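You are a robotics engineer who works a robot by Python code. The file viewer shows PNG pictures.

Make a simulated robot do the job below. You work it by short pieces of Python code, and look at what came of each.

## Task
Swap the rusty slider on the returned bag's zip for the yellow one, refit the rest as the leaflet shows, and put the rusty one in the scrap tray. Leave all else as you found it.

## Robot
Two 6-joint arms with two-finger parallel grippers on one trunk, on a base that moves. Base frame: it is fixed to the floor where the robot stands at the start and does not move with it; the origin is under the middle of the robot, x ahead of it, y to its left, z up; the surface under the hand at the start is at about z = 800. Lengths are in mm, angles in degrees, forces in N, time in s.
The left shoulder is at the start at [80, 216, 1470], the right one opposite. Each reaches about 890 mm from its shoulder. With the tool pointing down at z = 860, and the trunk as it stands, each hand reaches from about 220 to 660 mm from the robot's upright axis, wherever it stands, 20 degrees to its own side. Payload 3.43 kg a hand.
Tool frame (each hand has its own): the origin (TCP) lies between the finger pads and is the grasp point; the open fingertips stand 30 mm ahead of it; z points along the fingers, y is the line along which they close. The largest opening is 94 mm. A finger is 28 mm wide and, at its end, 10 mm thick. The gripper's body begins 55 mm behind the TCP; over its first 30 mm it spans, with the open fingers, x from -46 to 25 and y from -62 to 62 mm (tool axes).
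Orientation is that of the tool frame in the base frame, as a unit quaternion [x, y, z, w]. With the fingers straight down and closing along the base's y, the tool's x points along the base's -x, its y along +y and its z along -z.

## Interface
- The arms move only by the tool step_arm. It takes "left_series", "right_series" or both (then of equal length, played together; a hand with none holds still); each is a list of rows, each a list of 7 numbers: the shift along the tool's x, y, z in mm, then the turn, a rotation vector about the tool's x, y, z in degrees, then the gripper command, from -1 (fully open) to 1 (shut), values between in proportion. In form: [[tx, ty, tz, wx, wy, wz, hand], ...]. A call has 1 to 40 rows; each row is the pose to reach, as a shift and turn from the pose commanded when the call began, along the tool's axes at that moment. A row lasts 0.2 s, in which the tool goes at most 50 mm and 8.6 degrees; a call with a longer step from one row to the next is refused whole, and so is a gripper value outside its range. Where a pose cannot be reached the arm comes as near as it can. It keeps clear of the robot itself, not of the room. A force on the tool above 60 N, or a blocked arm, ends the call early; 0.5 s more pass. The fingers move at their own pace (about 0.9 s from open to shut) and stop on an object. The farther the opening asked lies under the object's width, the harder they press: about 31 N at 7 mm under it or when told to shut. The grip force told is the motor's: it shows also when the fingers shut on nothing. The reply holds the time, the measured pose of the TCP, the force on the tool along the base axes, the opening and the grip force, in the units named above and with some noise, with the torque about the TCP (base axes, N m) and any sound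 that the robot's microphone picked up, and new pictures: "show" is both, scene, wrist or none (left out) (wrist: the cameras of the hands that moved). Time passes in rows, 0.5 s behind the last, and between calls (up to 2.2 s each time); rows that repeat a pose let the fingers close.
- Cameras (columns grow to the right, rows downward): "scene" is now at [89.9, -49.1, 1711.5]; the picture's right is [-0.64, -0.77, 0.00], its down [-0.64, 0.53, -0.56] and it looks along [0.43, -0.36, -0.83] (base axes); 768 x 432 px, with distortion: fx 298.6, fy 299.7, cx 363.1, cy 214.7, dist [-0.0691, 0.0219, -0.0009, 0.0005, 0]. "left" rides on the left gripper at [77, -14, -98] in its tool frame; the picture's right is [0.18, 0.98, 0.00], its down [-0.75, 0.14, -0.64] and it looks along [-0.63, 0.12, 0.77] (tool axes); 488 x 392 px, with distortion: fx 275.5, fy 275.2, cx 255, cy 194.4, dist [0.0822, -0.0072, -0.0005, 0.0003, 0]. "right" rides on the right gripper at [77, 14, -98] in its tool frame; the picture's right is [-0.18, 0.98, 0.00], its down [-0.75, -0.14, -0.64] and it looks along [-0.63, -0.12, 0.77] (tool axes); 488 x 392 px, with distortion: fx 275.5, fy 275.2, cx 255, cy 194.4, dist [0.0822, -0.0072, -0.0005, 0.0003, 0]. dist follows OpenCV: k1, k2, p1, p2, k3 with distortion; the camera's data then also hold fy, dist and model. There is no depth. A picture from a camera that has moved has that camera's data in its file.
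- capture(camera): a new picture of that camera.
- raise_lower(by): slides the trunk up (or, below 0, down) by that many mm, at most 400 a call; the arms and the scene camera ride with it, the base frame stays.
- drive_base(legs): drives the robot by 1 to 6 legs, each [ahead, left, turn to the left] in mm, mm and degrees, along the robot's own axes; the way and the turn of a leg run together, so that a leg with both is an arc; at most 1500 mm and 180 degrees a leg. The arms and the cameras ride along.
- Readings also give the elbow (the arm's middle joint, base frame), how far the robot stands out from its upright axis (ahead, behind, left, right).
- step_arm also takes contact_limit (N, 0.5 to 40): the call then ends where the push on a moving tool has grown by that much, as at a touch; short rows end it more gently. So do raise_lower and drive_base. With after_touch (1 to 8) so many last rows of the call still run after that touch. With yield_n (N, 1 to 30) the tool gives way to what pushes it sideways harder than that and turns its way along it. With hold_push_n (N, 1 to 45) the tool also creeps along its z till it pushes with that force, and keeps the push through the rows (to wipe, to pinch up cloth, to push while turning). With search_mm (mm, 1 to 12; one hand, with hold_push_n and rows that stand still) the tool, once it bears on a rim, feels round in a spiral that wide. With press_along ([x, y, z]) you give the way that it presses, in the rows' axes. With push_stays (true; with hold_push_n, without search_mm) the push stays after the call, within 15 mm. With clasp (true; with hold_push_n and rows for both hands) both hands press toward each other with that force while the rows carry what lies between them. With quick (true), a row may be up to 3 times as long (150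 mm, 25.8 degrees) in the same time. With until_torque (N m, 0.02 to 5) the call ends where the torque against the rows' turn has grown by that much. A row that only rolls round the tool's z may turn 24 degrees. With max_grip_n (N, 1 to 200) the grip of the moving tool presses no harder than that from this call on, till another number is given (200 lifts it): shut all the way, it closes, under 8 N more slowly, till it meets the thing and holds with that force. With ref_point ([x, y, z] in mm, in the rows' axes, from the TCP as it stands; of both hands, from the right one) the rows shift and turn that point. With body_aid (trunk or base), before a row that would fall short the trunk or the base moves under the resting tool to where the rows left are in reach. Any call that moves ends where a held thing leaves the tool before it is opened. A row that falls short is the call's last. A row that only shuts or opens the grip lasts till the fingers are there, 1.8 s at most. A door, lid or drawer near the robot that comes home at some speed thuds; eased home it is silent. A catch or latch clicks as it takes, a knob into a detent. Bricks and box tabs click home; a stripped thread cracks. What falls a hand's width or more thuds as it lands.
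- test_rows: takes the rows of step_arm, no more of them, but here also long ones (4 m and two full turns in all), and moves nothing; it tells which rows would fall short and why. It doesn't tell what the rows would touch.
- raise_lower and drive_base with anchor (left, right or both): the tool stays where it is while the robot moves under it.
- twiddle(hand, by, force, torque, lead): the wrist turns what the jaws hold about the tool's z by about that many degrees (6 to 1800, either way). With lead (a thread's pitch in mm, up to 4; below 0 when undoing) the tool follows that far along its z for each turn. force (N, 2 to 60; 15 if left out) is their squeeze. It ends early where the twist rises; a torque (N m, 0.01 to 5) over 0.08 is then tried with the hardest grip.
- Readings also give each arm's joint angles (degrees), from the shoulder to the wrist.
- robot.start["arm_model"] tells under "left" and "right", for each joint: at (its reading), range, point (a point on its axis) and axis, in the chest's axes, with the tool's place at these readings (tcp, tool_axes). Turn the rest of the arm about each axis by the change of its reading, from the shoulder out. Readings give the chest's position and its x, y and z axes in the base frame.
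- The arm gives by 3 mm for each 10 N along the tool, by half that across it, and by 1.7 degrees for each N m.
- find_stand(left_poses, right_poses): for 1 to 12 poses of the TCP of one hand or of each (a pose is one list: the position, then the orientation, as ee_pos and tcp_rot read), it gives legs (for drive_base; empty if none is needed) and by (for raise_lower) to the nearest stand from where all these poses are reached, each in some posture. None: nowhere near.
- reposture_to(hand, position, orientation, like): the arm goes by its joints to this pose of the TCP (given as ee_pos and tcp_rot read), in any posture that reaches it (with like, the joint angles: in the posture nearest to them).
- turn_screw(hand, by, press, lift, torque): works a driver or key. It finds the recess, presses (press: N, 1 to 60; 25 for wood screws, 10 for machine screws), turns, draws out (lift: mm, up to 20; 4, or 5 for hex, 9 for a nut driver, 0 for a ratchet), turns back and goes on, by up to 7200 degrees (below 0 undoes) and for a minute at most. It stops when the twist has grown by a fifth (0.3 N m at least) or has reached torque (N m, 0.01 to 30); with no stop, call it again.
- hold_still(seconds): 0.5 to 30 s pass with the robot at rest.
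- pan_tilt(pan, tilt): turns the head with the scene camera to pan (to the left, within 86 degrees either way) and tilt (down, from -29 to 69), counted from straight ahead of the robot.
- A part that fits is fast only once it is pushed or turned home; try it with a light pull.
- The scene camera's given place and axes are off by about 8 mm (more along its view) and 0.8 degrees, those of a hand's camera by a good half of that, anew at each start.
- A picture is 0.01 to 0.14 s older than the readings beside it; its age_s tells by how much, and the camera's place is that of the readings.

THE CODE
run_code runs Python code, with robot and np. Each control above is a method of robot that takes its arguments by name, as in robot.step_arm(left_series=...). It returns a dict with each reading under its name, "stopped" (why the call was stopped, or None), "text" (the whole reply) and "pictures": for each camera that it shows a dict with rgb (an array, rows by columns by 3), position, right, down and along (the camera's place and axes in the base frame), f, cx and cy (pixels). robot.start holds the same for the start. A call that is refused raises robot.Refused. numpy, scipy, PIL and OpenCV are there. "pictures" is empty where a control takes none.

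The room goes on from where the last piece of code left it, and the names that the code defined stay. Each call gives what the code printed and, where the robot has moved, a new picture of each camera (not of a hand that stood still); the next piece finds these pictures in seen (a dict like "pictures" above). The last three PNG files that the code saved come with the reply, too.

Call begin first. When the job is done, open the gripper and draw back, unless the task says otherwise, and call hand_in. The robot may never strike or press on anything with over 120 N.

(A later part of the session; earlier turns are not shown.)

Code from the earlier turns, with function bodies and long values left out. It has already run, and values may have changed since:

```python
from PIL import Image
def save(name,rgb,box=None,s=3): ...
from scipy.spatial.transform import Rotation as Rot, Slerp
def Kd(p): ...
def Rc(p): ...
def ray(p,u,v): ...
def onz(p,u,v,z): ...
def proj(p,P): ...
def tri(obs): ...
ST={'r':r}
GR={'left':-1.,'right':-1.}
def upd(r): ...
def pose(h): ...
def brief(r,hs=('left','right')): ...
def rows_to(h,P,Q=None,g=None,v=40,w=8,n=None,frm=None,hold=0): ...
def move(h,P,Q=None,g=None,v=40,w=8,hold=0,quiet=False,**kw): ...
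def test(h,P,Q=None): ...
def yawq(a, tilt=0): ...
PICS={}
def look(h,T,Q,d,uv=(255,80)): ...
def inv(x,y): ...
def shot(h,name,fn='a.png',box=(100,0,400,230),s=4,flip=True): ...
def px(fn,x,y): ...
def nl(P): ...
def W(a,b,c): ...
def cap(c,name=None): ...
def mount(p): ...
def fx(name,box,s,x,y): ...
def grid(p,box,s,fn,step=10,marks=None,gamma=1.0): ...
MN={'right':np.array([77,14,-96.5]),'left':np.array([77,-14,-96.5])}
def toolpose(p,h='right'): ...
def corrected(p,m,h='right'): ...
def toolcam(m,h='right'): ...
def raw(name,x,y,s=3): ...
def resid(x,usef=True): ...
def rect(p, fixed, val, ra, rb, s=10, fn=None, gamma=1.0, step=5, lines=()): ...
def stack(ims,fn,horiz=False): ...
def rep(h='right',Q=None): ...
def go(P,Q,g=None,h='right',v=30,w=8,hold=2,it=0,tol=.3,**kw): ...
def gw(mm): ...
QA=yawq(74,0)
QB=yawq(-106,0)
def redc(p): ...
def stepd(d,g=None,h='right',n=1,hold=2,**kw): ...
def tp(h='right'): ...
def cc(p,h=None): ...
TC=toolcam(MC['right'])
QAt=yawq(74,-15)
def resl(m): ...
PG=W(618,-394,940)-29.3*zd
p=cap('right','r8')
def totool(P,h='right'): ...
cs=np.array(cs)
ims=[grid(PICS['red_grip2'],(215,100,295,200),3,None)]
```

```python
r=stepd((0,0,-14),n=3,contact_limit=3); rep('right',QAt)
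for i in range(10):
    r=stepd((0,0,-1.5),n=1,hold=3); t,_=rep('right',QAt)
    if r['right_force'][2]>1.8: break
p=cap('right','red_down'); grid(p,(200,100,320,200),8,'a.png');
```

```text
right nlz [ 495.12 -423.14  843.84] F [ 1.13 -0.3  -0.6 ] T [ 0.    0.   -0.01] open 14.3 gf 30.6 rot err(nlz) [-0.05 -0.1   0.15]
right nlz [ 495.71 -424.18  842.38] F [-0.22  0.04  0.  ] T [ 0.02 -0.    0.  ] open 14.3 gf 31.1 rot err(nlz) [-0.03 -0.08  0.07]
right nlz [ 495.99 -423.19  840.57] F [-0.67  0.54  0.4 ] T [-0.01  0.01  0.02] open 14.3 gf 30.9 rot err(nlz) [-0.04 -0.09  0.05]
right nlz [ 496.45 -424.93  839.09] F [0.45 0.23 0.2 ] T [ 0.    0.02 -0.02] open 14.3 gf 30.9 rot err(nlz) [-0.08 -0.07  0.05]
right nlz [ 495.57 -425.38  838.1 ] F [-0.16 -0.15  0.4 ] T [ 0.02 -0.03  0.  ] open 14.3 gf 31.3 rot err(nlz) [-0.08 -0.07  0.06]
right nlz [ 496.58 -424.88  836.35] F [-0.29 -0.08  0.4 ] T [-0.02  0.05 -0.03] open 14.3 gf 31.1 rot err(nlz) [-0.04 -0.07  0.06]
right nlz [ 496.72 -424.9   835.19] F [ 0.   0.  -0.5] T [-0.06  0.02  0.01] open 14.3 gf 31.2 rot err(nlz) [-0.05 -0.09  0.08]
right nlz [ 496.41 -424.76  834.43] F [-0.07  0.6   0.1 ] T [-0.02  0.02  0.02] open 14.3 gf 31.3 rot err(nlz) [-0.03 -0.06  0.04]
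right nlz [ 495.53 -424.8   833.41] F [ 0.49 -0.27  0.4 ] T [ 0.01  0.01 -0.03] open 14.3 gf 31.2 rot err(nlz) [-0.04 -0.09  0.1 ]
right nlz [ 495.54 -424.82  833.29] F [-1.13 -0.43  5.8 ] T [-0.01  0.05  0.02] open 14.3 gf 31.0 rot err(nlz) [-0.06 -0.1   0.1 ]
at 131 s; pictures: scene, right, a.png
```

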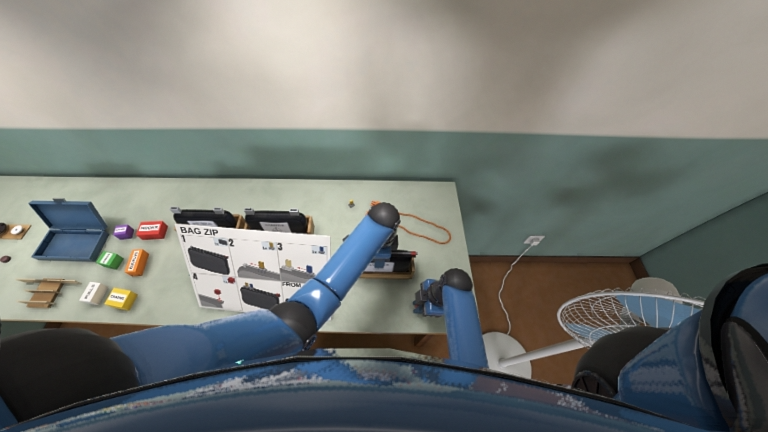

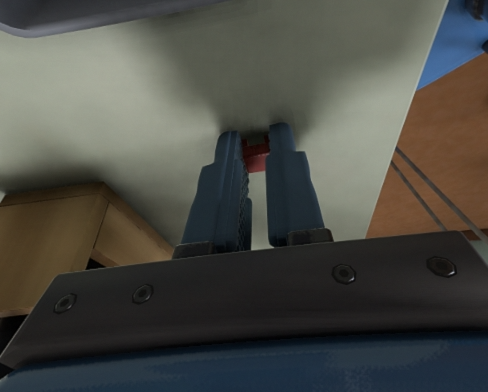

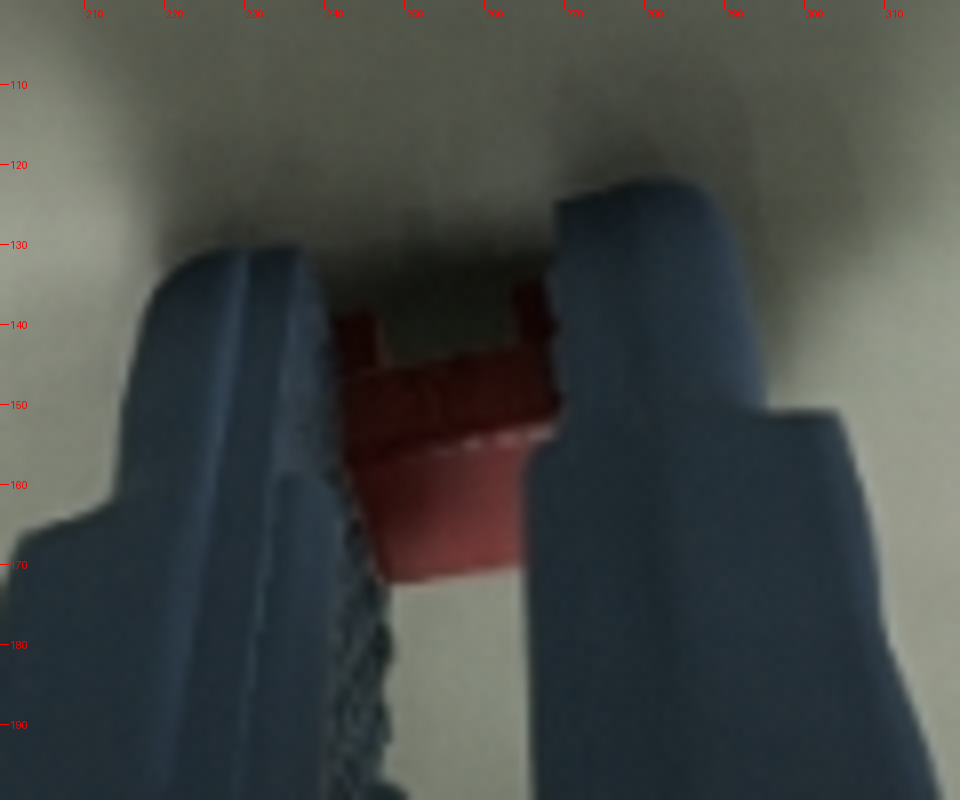

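```python
stepd((0,0,1)); stepd((0,0,0),g=gw(20),hold=2); stepd((0,0,0),g=gw(36),hold=3)
REDT=rep('right',QAt); cap('right','red_rel')
stepd((0,0,40),n=4); p=cap('right','red_rest'); grid(p,(190,40,330,200),5,'a.png')
go(W(500,-480,1010),QAt)
stepd((0,0,0),h='left',g=gw(70),hold=5); rep('left')
go(W(618,-295,1020),QB,h='left',v=15)
p=cap('left','lh4')
```

```text
right nlz [ 495.53 -425.09  833.33] F [-1.15  0.4   0.4 ] T [-0.03  0.02  0.01] open 36.0 gf 0.2 rot err(nlz) [-0.06 -0.1   0.09]
right nlz [ 498.85 -477.99 1008.78] F [0.25 0.59 0.3 ] T [-0.03  0.02  0.  ] open 36.0 gf 0.1 rot err(nlz) [-0.02 -0.09  0.11]
left nlz [ 618.59 -294.23  930.19] F [ 0.12 -0.07 -0.1 ] T [ 0.01  0.   -0.02] open 70.4 gf 0.1
left nlz [ 616.51 -295.06 1019.43] F [0.81 0.44 0.  ] T [0.   0.   0.02] open 70.4 gf 0.0 rot err(nlz) [ 0.1  -0.25 -0.13]
at 141 s; pictures: scene, right, left, a.png
```

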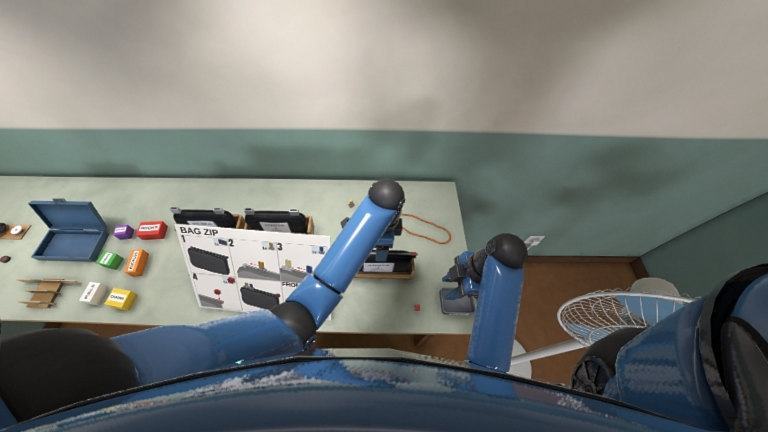

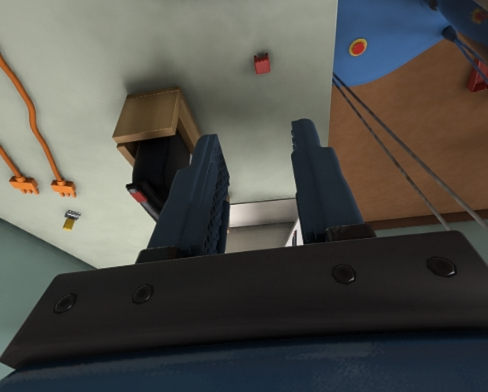

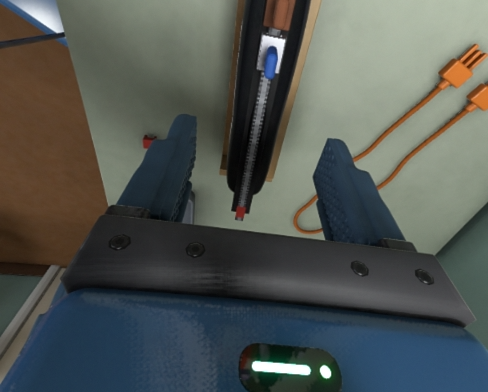

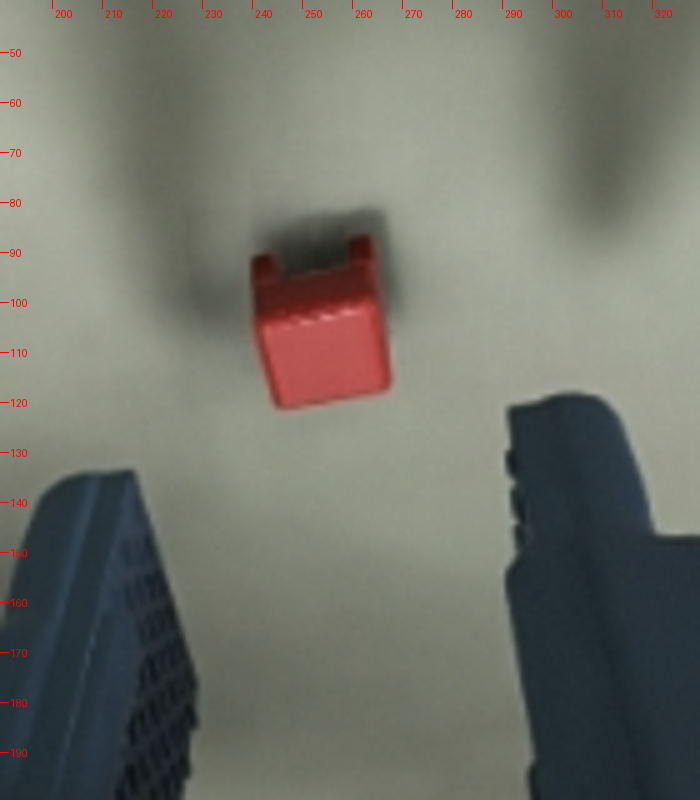

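```python
go(W(480,-300,1030),yawq(-60,-8),h='left')
go(W(400,-60,1030),yawq(-16,-14),h='left')
go(W(618,-400,1020),QA,g=gw(30))
p=cap('right','top1')
go(W(618,-262,1020),QA,hold=3)
p=cap('right','top2')
stack([rect(cc(PICS[k]),'z',941.5,(-200,-420),(635,600),s=6,step=10,lines=[('h',618)]) for k in ('top1','top2','lh4')],'a.png')
```

```text
left nlz [ 480.76 -298.64 1030.58] F [ 0.69  0.51 -0.2 ] T [-0.01 -0.    0.01] open 70.4 gf 0.0 rot err(nlz) [-0.38  0.09 -0.  ]
left nlz [ 399.26  -61.71 1032.93] F [-0.27 -0.49  0.  ] T [ 0.02 -0.    0.  ] open 70.4 gf 0.0 rot err(nlz) [0.42 0.28 0.06]
right nlz [ 618.09 -403.95 1022.52] F [0.1  0.03 0.1 ] T [-0.02  0.02  0.02] open 30.3 gf 0.1 rot err(nlz) [ 0.12 -0.32  0.1 ]
right nlz [ 618.88 -259.98 1016.08] F [-0.22 -0.69  0.1 ] T [ 0.02 -0.01 -0.02] open 30.3 gf 0.1 rot err(nlz) [0.05 0.3  0.09]
at 149 s; pictures: scene, right, left, a.png
```

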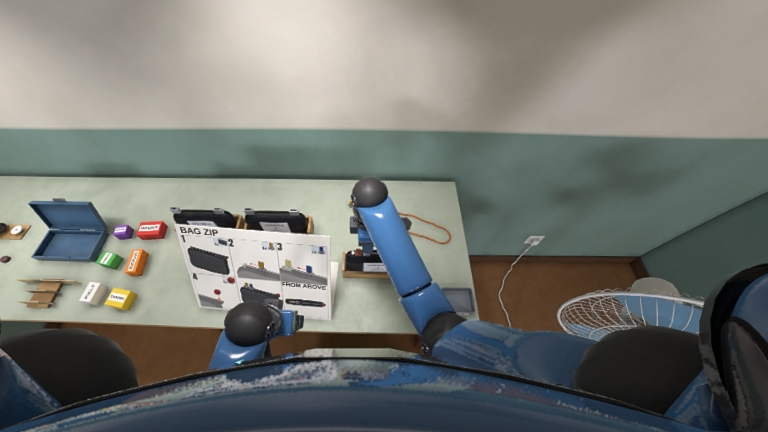

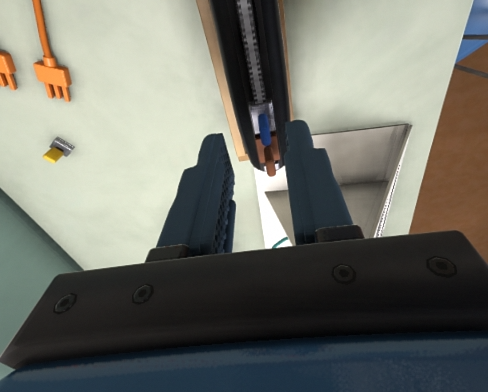

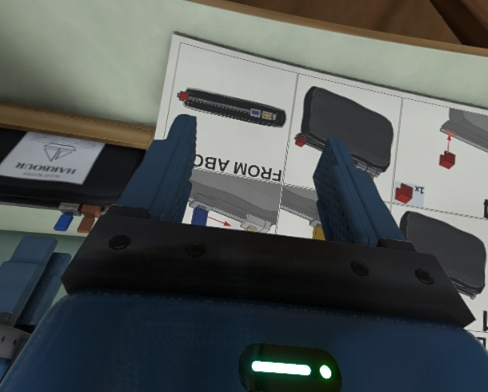

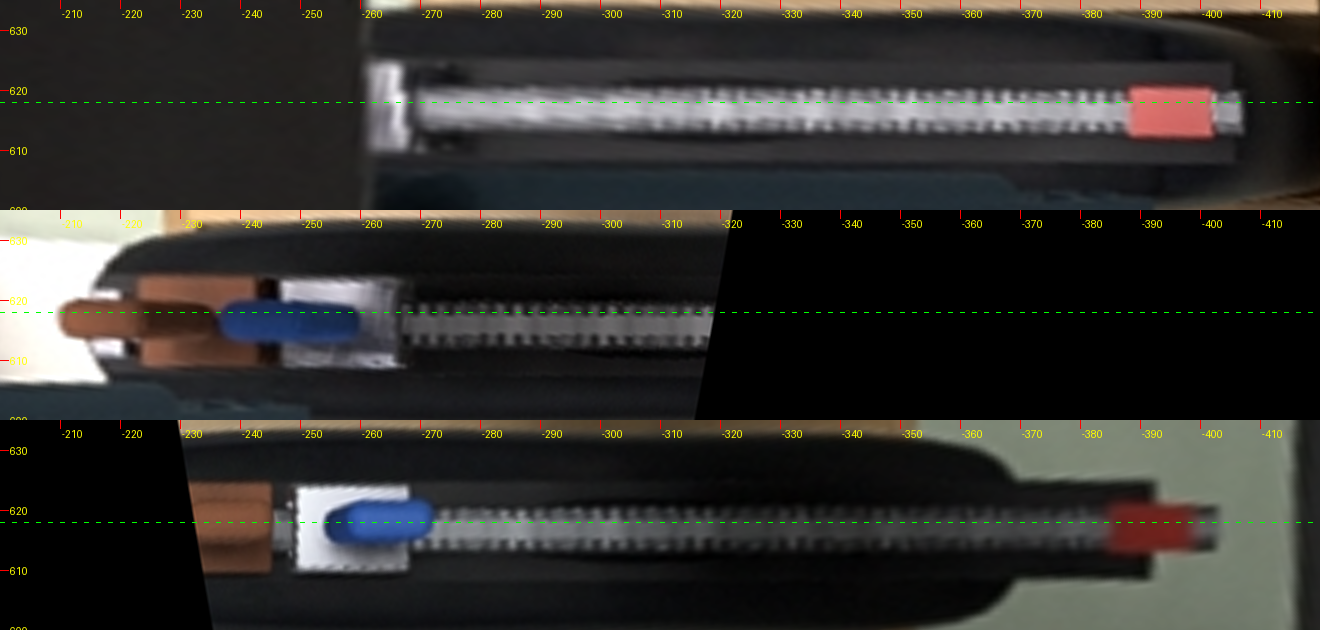

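```python
CMD={}
def blend(h,k):
    p,R=tp(h)
    if h not in CMD or k>=1: CMD[h]=(p,R); return
    c,C=CMD[h]; CMD[h]=(c+k*(p-c), Rot.from_rotvec(k*(R*C.inv()).as_rotvec())*C)
def go(P,Q=None,g=None,h='right',v=30,w=8,hold=3,k=.3,quiet=False,**kw):
    if h not in CMD: blend(h,1)
    if Q is None: Q=CMD[h][1]
    rows=rows_to(h,P,Q,g,v,w,frm=CMD[h],hold=hold)
    if g is not None: GR[h]=g
    r=upd(robot.step_arm(**{h+'_series':rows},**kw))
    CMD[h]=(np.array(P,float),Q)
    blend(h,1 if r['stopped'] else k)
    if not quiet or r['stopped']: return rep(h,Q)
def stepd(d,g=None,h='right',n=1,hold=2,**kw):
    if h not in CMD: blend(h,1)
    c,R=CMD[h]; dd=R.inv().apply(W(*d)); g=GR[h] if g is None else g; GR[h]=g
    rows=[[float(x) for x in dd*k/n]+[0,0,0,g] for k in range(1,n+1)]
    r=upd(robot.step_arm(**{h+'_series':rows+[rows[-1]]*hold},**kw)); CMD[h]=(c+W(*d),R)
    if r['stopped']: blend(h,1)
    return r
CMD['right']=(W(618.5,-261,1017.5),tp()[1])
go(W(616.8,-259.5,1003),QA,v=8)
go(W(616.8,-259.5,980),QA,v=8,contact_limit=4)
p=cap('right','b1'); grid(p,(200,90,320,220),7,'a.png',marks=proj(TC,[[x,0,z] for x in (-3-6,-3+6) for z in (10,29)]+[[7,y,36] for y in (-7.5,7.5)]))
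S=cap('left'); save('b.png',S['rgb'][150:330,0:160][::-1,::-1],None,5)
```

```text
right nlz [ 616.3  -257.99 1001.78] F [-0.43 -0.33  0.6 ] T [0.01 0.   0.  ] open 30.3 gf 0.1 rot err(nlz) [ 0.06 -0.12  0.12]
right nlz [ 618.87 -260.88  979.38] F [ 0.43 -0.4   0.1 ] T [0.01 0.   0.  ] open 30.3 gf 0.0 rot err(nlz) [ 0.09 -0.11  0.14]
at 152 s; pictures: scene, right, a.png, b.png
```

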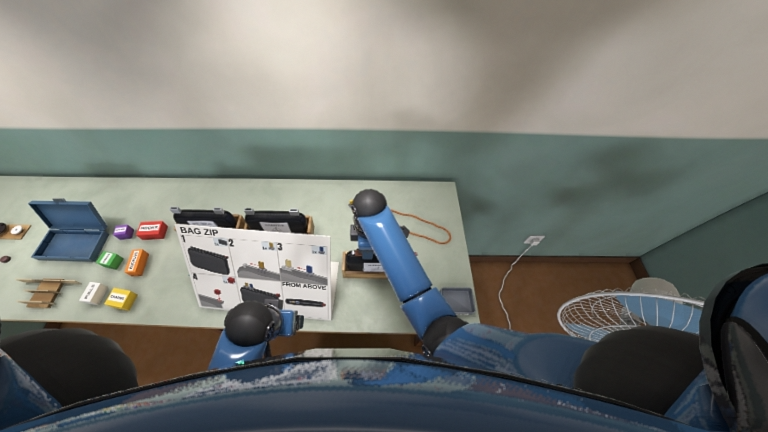

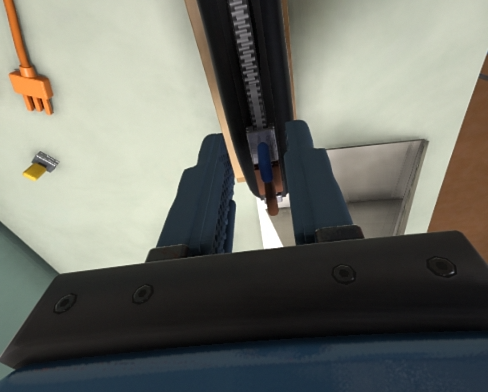

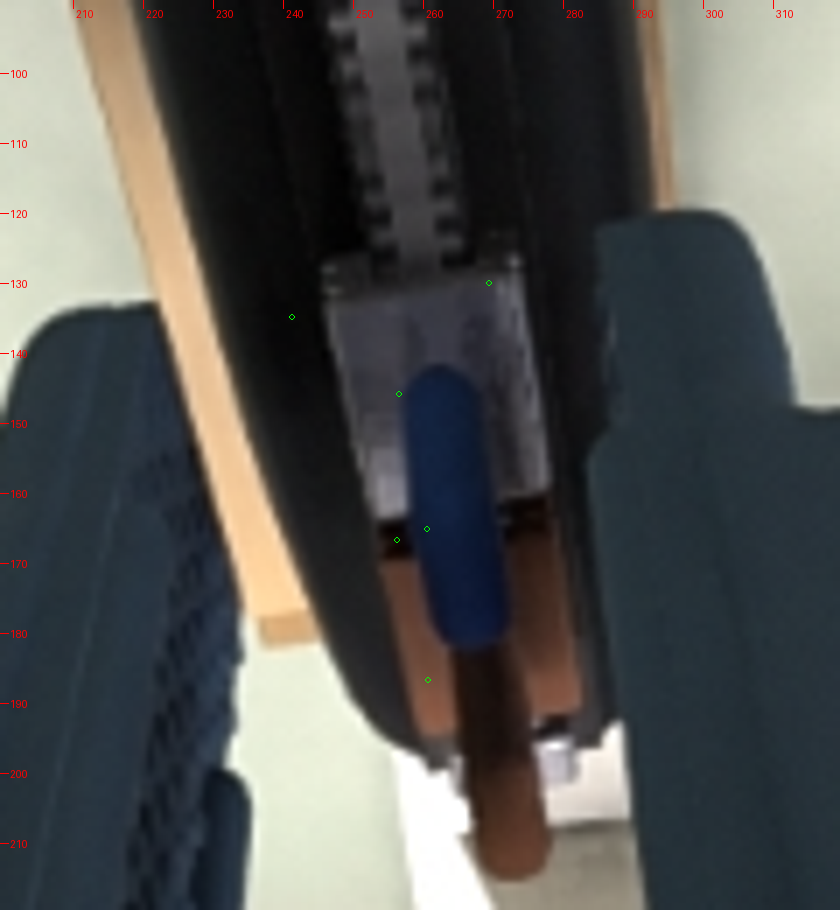

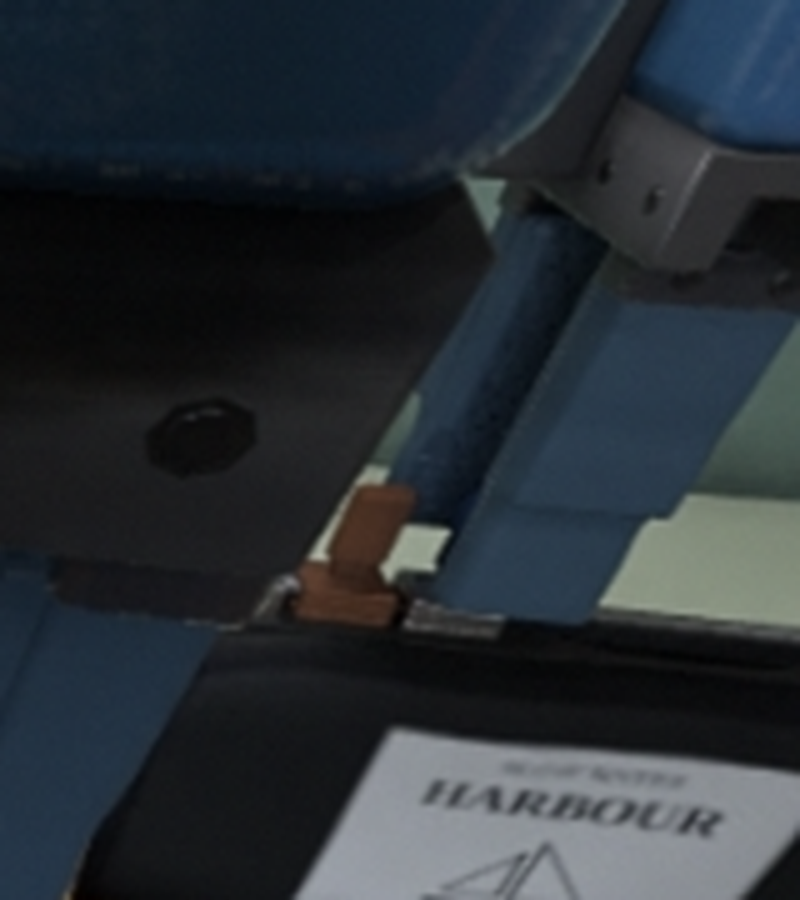

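```python
stepd((-2.7,0,0),n=2); rep('right',QA)
p=cap('right','b2'); a=grid(p,(200,90,320,220),5,None,marks=proj(TC,[[x,0,z] for x in (-3-6,-3+6) for z in (10,29)]+[[7,y,36] for y in (-7.5,7.5)]))
stepd((0,0,0),g=gw(14)); stepd((0,0,0),g=1,hold=3); rep('right',QA)
p=cap('right','b3'); stack([a,grid(p,(200,90,320,220),5,None)],'a.png',True)
```

```text
right nlz [ 615.92 -259.91  978.58] F [ 0.8   0.12 -1.  ] T [0.   0.   0.02] open 30.3 gf 0.0 rot err(nlz) [ 0.04 -0.16  0.13]
right nlz [ 616.2  -259.83  979.07] F [0.23 0.27 0.  ] T [0.01 0.01 0.01] open 5.0 gf 31.1 rot err(nlz) [ 0.04 -0.16  0.13]
at 156 s; pictures: scene, right, a.png
```

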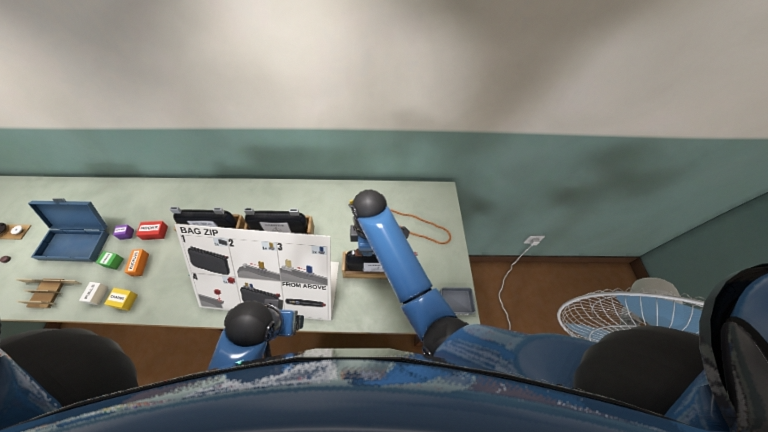

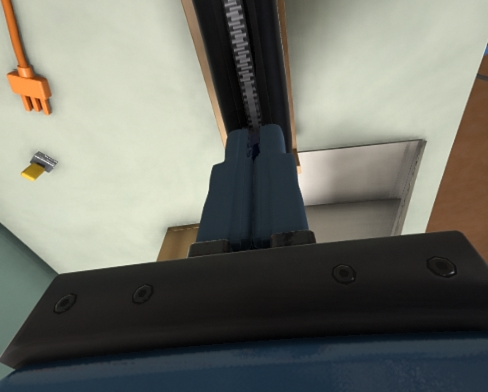

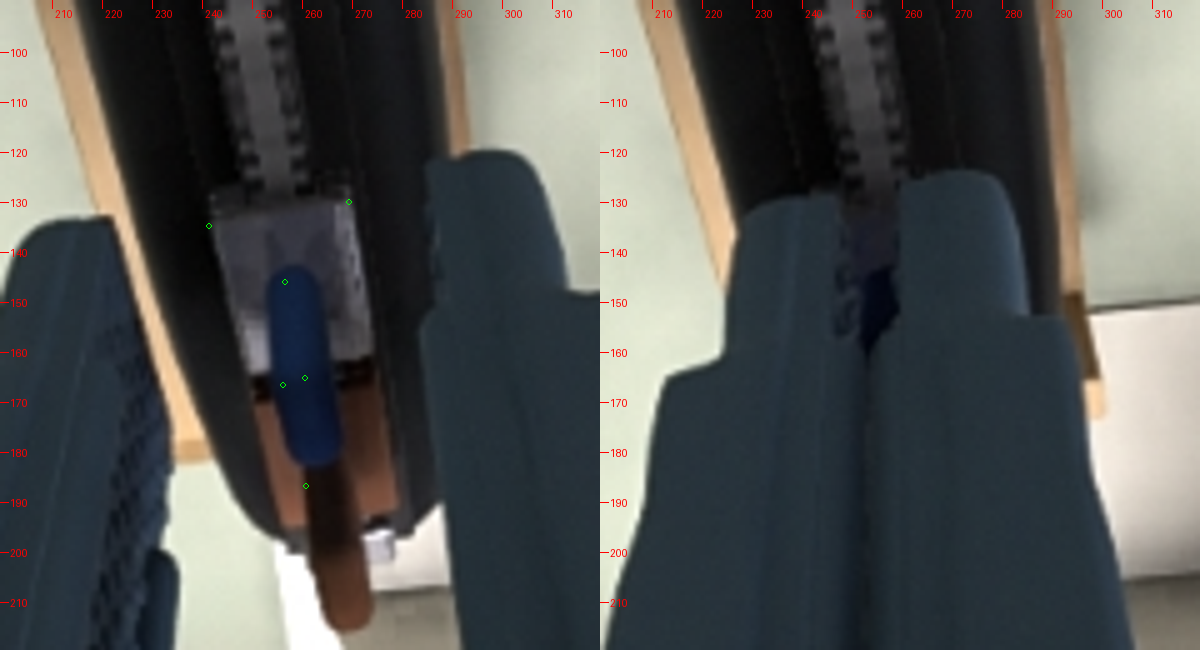

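```python
ims=[Image.fromarray(cap('left')['rgb'][120:280,0:160][::-1,::-1]).resize((480,480),Image.BICUBIC)]
for i in range(2):
    r=stepd((0,-10,0),n=3,hold=2,contact_limit=6); rep('right',QA)
    ims.append(Image.fromarray(cap('left')['rgb'][120:280,0:160][::-1,::-1]).resize((480,480),Image.BICUBIC))
    if r['stopped']: break
stack(ims,'a.png',True)
```

```text
right nlz [ 615.03 -269.79  979.6 ] F [ 0.62 -0.34 -0.5 ] T [ 0.03  0.01 -0.02] open 5.0 gf 31.1 rot err(nlz) [ 0.06 -0.18  0.1 ]
right nlz [ 615.47 -279.74  979.57] F [0.26 0.18 1.3 ] T [ 0.06  0.02 -0.02] open 5.0 gf 30.4 rot err(nlz) [ 0.09 -0.09  0.13]
at 158 s; pictures: scene, right, a.png
```

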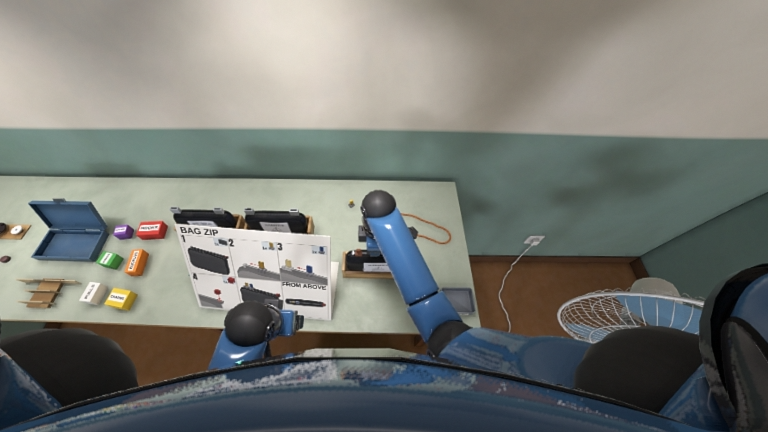

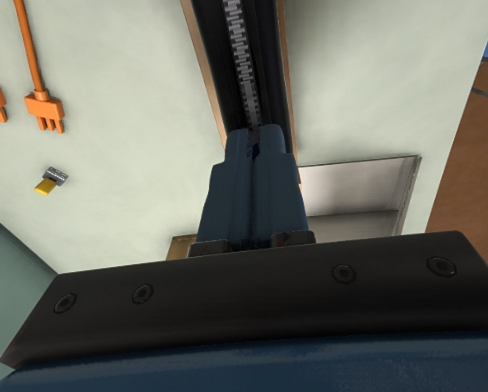

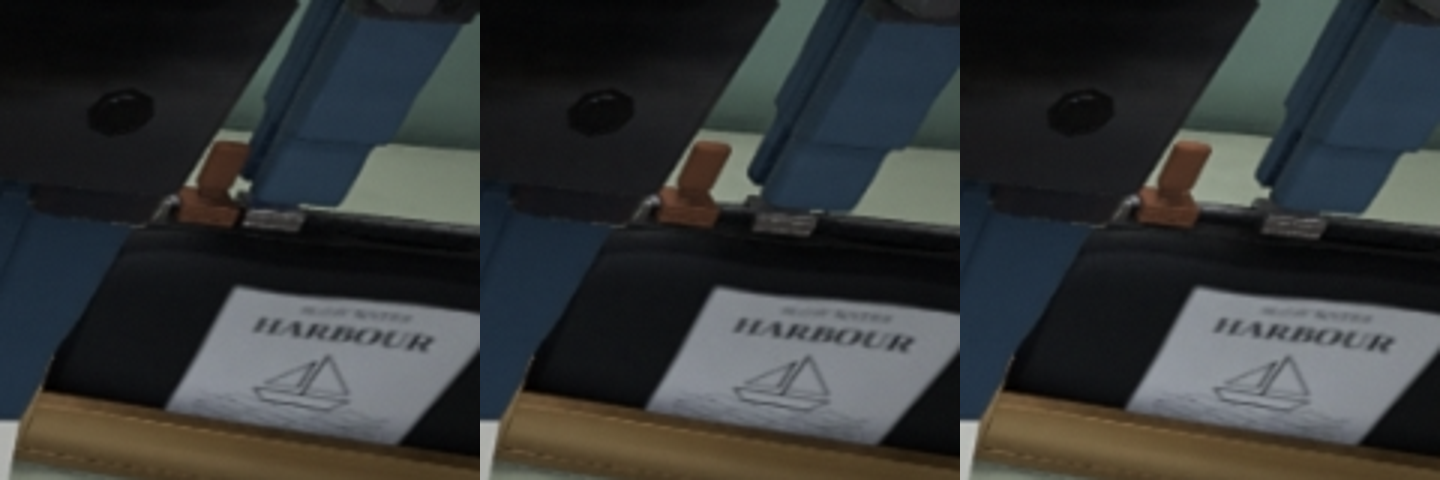

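```python
for i in range(4):
    r=stepd((0,-20,0),n=5,hold=2,contact_limit=5); rep('right',QA)
    if r['stopped']: break
else:
    stepd((0,0,0),g=gw(30),hold=4)
    go(W(616.5,-360,1015),QA,v=15)
    go(W(616.5,-360,1015),yawq(-16,0),quiet=True)
    p=cap('right','b4')
    go(W(616.5,-361,1012),QB)
    p=cap('right','b5')
    stack([rect(cc(PICS[k]),'z',944,(-300,-420),(635,600),s=10,step=10,lines=[('h',616.5)]) for k in ('b4','b5')],'a.png')
```

```text
right nlz [ 614.26 -300.47  978.91] F [ 0.39 -0.62  1.5 ] T [0.01 0.01 0.01] open 5.0 gf 30.9 rot err(nlz) [ 0.05 -0.07  0.16]
right nlz [ 615.28 -319.66  980.43] F [ 0.1 -0.7  0.8] T [0.04 0.   0.  ] open 5.0 gf 30.6 rot err(nlz) [ 0.09 -0.09  0.16]
right nlz [ 614.3  -340.42  979.22] F [-0.12  0.07  1.3 ] T [-0.02 -0.02 -0.01] open 5.0 gf 30.8 rot err(nlz) [ 0.08 -0.1   0.19]
right nlz [ 614.7  -360.8   978.62] F [-0.38 -0.11  0.6 ] T [ 0.    0.02 -0.02] open 5.0 gf 30.5 rot err(nlz) [ 0.05 -0.08  0.13]
right nlz [ 615.17 -360.02 1015.74] F [-0.33  0.43  0.4 ] T [0.01 0.01 0.01] open 29.9 gf 0.0 rot err(nlz) [ 0.06 -0.09  0.14]
right nlz [ 617.45 -361.05 1013.  ] F [ 0.01  0.32 -0.4 ] T [ 0.04 -0.03 -0.01] open 29.9 gf 0.0 rot err(nlz) [-0.14  0.13 -0.11]
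at 174 s; pictures: scene, right, a.png
```

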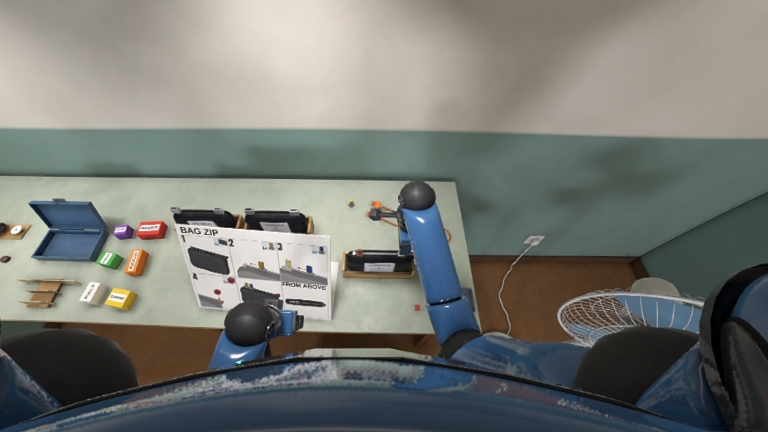

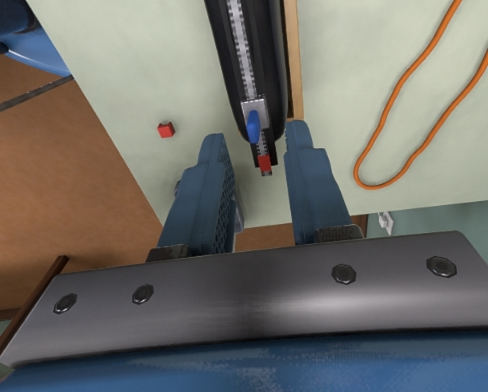

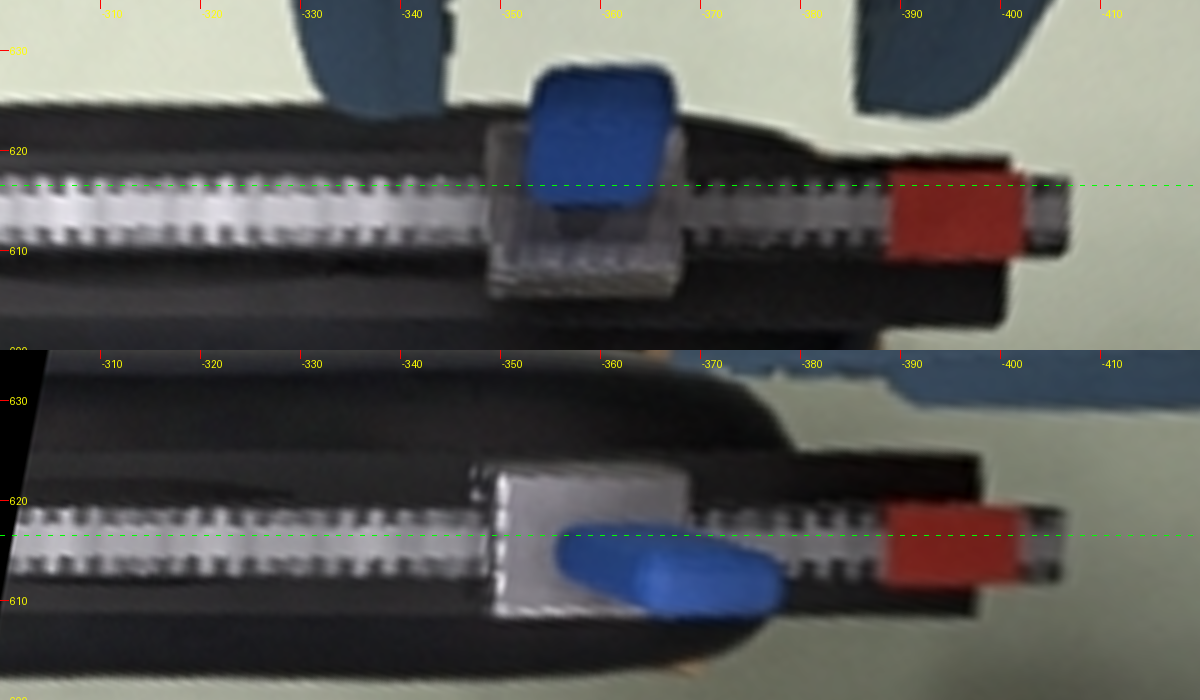

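```python
for yw in (-16,-30):
  for tl in (-60,-72):
    Ql=yawq(yw,tl); P=look('left',W(616,-400,942),Ql,185,(255,70))
    print(yw,tl,'tcp',nl(P),'cam',nl(P+Ql.apply(MN['left'])),'wrist',nl(P+Ql.apply([0,0,-205]))); test('left',P,Ql)
print(nl(ST['r']['right_elbow']))
```

```text
-16 -60 tcp [ 559.31 -394.97 1006.77] cam [ 437.23 -408.96  988.33] wrist [ 381.77 -394.96 1109.27]
left hand would fall short: row 7, 8, 9, 10 (row 7: the arm would meet the robot's body; short by 38.0 mm and 5.0 degrees; no clear posture reaches the last pose from here; it does with the base -71.0 mm ahead and -71.0 to the left; it does with the tool turned by [-14.0, 4.0, -26.0] degrees about the base axes; with body_aid the robot looks for a place from which the rows are in reach)
-16 -72 tcp [ 547.08 -394.97  993.56] cam [ 431.51 -408.96  950.15] wrist [ 352.11 -394.96 1056.91]
left hand would fall short: row 5, 6, 7, 8, 9, 10 (row 5: the arm would meet the robot's body; short by 13.0 mm and 2.0 degrees; no clear posture reaches the last pose from here; it does with the base -71.0 mm ahead and -71.0 to the left; with body_aid the robot looks for a place from which the rows are in reach)
-30 -60 tcp [ 562.21 -381.4  1006.77] cam [ 440.38 -365.44  988.33] wrist [ 389.95 -338.44 1109.27]
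left hand would fall short: row 8, 9 (row 8: the arm would meet the robot's body; short by 25.0 mm and 3.0 degrees; no clear posture reaches the last pose from here; it does with the base -71.0 mm ahead and -71.0 to the left; it does with the tool turned by [-6.0, 4.0, -13.0] degrees about the base axes; with body_aid the robot looks for a place from which the rows are in reach)
-30 -72 tcp [ 550.35 -378.44  993.56] cam [ 434.82 -364.06  950.15] wrist [ 361.17 -331.26 1056.91]
left hand would fall short: row 6, 7, 8, 9 (row 6: the arm would meet the robot's body; short by 28.0 mm and 5.0 degrees; no clear posture reaches the last pose from here; it does with the base -100.0 mm ahead and 0.0 to the left; it does with the tool turned by [-4.0, 2.0, -14.0] degrees about the base axes; with body_aid the robot looks for a place from which the rows are in reach)
[ 317.05 -441.12 1148.1 ]
at 174 s; pictures: scene
```

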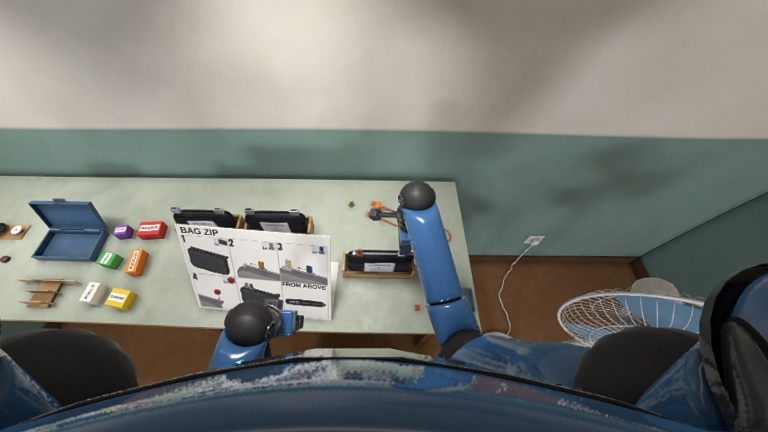

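```python
for yw,uv in ((-45,(255,70)),(-60,(255,70)),(-30,(150,50)),(-45,(170,50))):
  for tl in (-65,):
    Ql=yawq(yw,tl); P=look('left',W(616,-400,942),Ql,200,uv)
    print(yw,tl,'tcp',nl(P),'cam',nl(P+Ql.apply(MN['left'])),'wrist',nl(P+Ql.apply([0,0,-205])),'tips',nl(P+Ql.apply([0,-45,30])),nl(P+Ql.apply([0,45,30]))); test('left',P,Ql)
```

```text
-45 -65 tcp [ 550.85 -358.93 1004.09] cam [ 439.11 -313.    975.09] wrist [ 388.36 -268.85 1090.73] tips [ 552.82 -411.48  991.41] [ 596.45 -332.76  991.41]
every row is in reach
-60 -65 tcp [ 563.71 -343.46 1004.09] cam [ 467.66 -270.17  975.09] wrist [ 430.06 -214.39 1090.73] tips [ 552.01 -394.72  991.41] [ 614.53 -329.98  991.41]
every row is in reach
-30 -65 tcp [ 565.55 -315.61 1002.34] cam [ 445.73 -300.16  973.33] wrist [ 385.28 -270.65 1088.97] tips [ 581.05 -365.85  989.66] [ 602.82 -278.53  989.66]
every row is in reach
-45 -65 tcp [ 581.53 -314.   1004.99] cam [ 469.79 -268.06  975.99] wrist [ 419.03 -223.91 1091.63] tips [ 583.49 -366.54  992.31] [ 627.13 -287.82  992.31]
every row is in reach
at 174 s; pictures: scene
```

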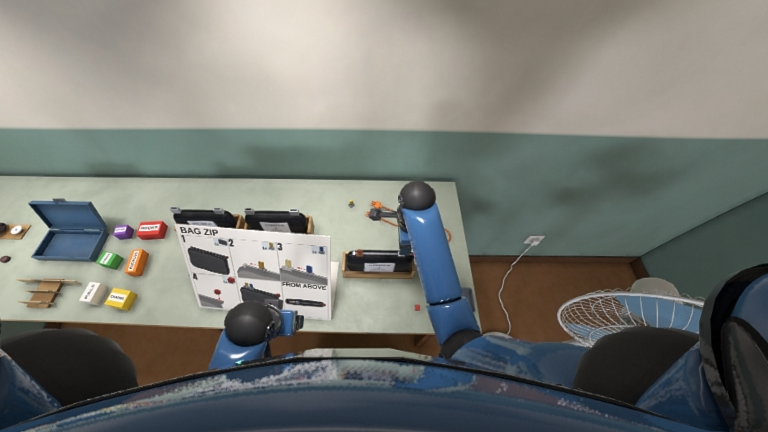

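```python
S=cap('scene')
for uv in [(451,238),(446,244),(430,238),(441,289),(472,289),(417,307)]: print(uv,nl(onz(S,*uv,802)))
go(W(616.5,-420,1012),QB)
QL=yawq(-45,-70); PL=look('left',W(616,-400,942),QL,215,(250,70)); print(nl(PL),nl(PL+QL.apply([0,0,30])),nl(PL+QL.apply(MN['left'])))
test('left',W(430,-250,1020),yawq(-45,-50))
go(W(430,-250,1020),yawq(-45,-50),h='left',g=1)
test('left',PL,QL)
go(PL,QL,h='left',v=15,contact_limit=5)
p=cap('left','side0'); save('a.png',p['rgb'][0:150,150:350][::-1,::-1],None,6)
```

```text
(451, 238) [ 758.46 -548.28  802.  ]
(446, 244) [ 734.32 -527.37  802.  ]
(430, 238) [ 757.02 -472.87  802.  ]
(441, 289) [ 571.42 -491.61  802.  ]
(472, 289) [ 572.65 -593.38  802.  ]
(417, 307) [ 512.08 -409.54  802.  ]
right nlz [ 616.84 -420.85 1012.  ] F [-0.45 -0.23  0.4 ] T [-0.04  0.01 -0.03] open 29.9 gf 0.1 rot err(nlz) [-0.11  0.16 -0.07]
[ 534.5  -346.69  997.75] [ 559.15 -360.36  987.49] [ 425.37 -302.2   958.4 ]
left hand would fall short: row 5, 6 (row 5: the arm would meet the robot's body; short by 11.0 mm and 3.0 degrees; no clear posture reaches the last pose from here; it does with the base -71.0 mm ahead and 71.0 to the left; it does with the tool turned by [-7.0, 7.0, -12.0] degrees about the base axes; with body_aid the robot looks for a place from which the rows are in reach)
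left nlz [ 423.95 -211.82 1020.67] F [-0.23 -0.27  0.  ] T [ 0.04 -0.01  0.03] open 14.3 gf 0.0 rot err(nlz) [2.   7.08 5.62]
every row is in reach
left nlz [ 535.75 -311.42  983.67] F [ 0.01  0.32 -0.7 ] T [0.02 0.02 0.03] open 0.0 gf 0.5 rot err(nlz) [1.47 5.04 4.18]
at 184 s; pictures: scene, right, left, a.png
```

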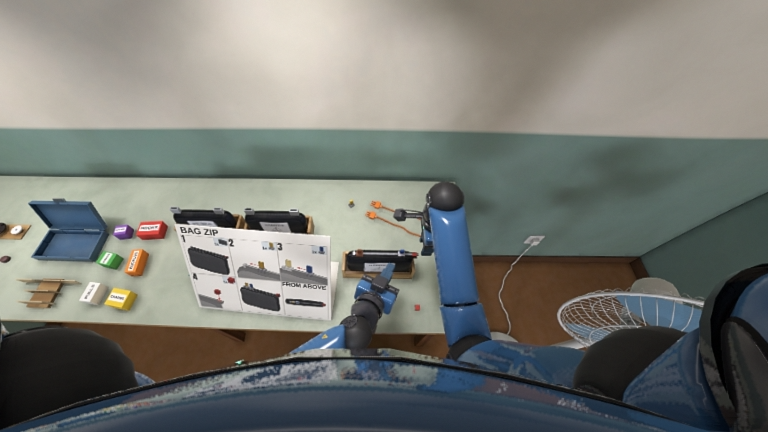

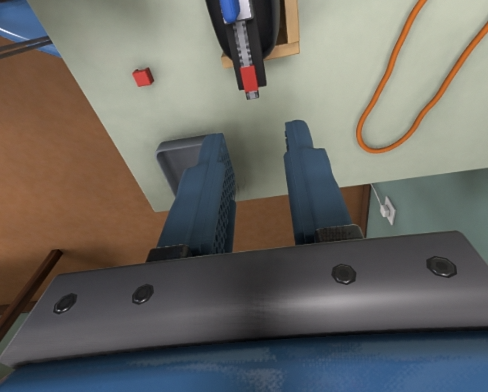

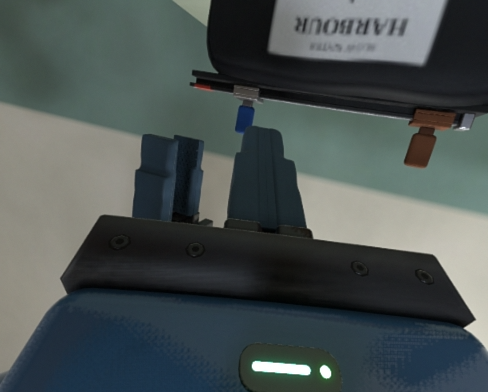

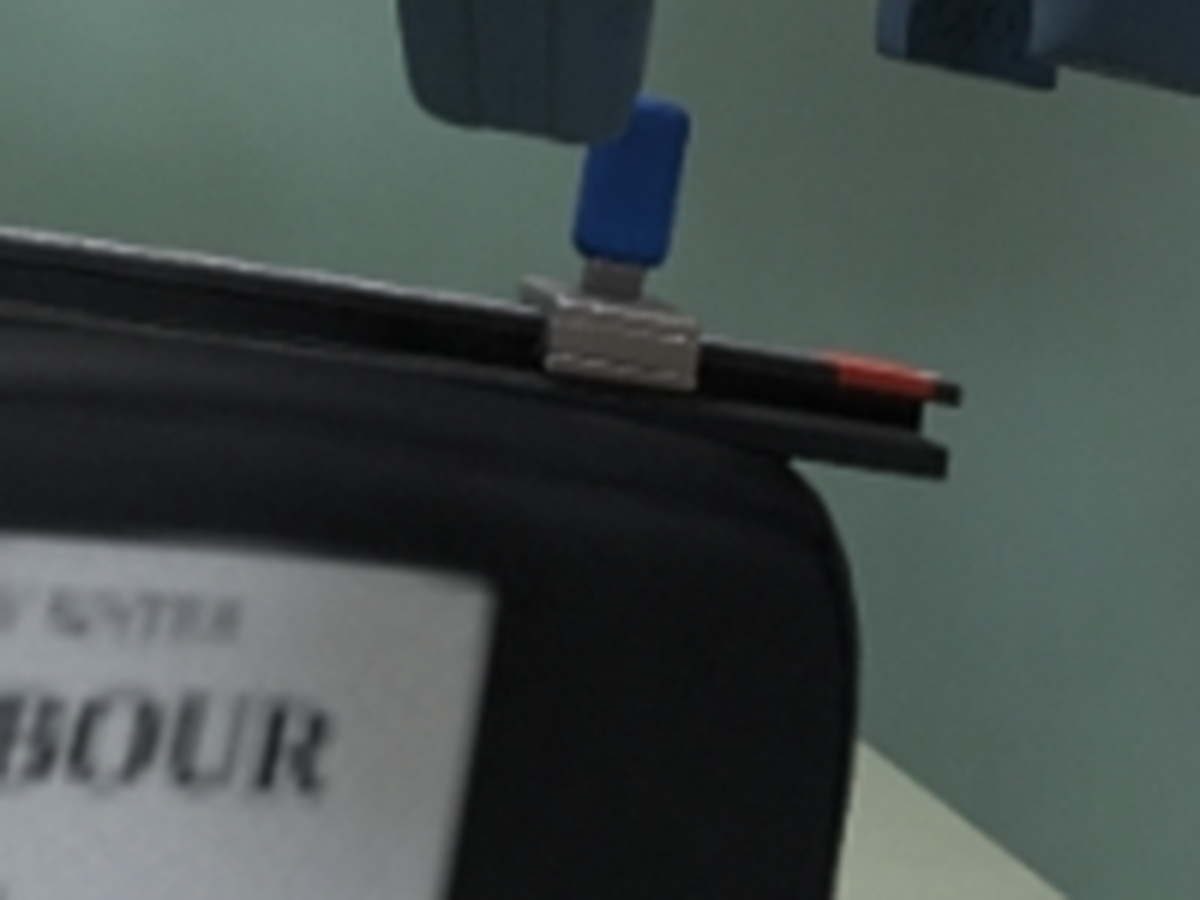

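```python
def blend(h,k):
    p,R=tp(h)
    if h not in CMD or k>=1 or np.linalg.norm(p-CMD[h][0])>7: CMD[h]=(p,R); return
    c,C=CMD[h]; CMD[h]=(c+k*(p-c), Rot.from_rotvec(k*(R*C.inv()).as_rotvec())*C)
blend('left',1); print(nl(tp('left')[0]), tp('left')[1].as_quat())
def side(name=None,box=(160,50,280,140),s=8,gamma=.7,fn=None):
    p=cap('left',name); a=p['rgb'][box[1]:box[3],box[0]:box[2]][::-1,::-1].astype(float)
    im=Image.fromarray((255*(a/255)**gamma).astype(np.uint8)).resize((a.shape[1]*s,a.shape[0]*s),Image.BICUBIC)
    if fn: im.save(fn)
    return im
SLM=lambda x0=4,zt=38: [[x0+a,b,zt] for a in (-10,10) for b in (-7.5,7.5)]
test('right',W(615.7,-362.7,982),QB)
go(W(615.7,-362.7,1008),QB,v=15)
go(W(615.7,-362.7,982),QB,v=8,contact_limit=4)
p=cap('right','b6'); grid(p,(210,80,310,190),8,'a.png',marks=proj(TC,SLM()))
side('sb6',fn='b.png');
```

```text
[ 535.75 -311.42  983.67] [ 0.29  0.79 -0.19  0.5 ]
every row is in reach
right nlz [ 615.45 -362.7  1008.62] F [-0.74 -0.32  0.3 ] T [0.02 0.03 0.02] open 29.9 gf 0.0 rot err(nlz) [-0.2   0.18 -0.08]
right nlz [ 616.64 -362.16  982.51] F [-0.15 -0.56  0.2 ] T [ 0.01  0.01 -0.01] open 29.9 gf 0.1 rot err(nlz) [-0.2   0.15 -0.08]
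at 187 s; pictures: scene, right, a.png, b.png
```

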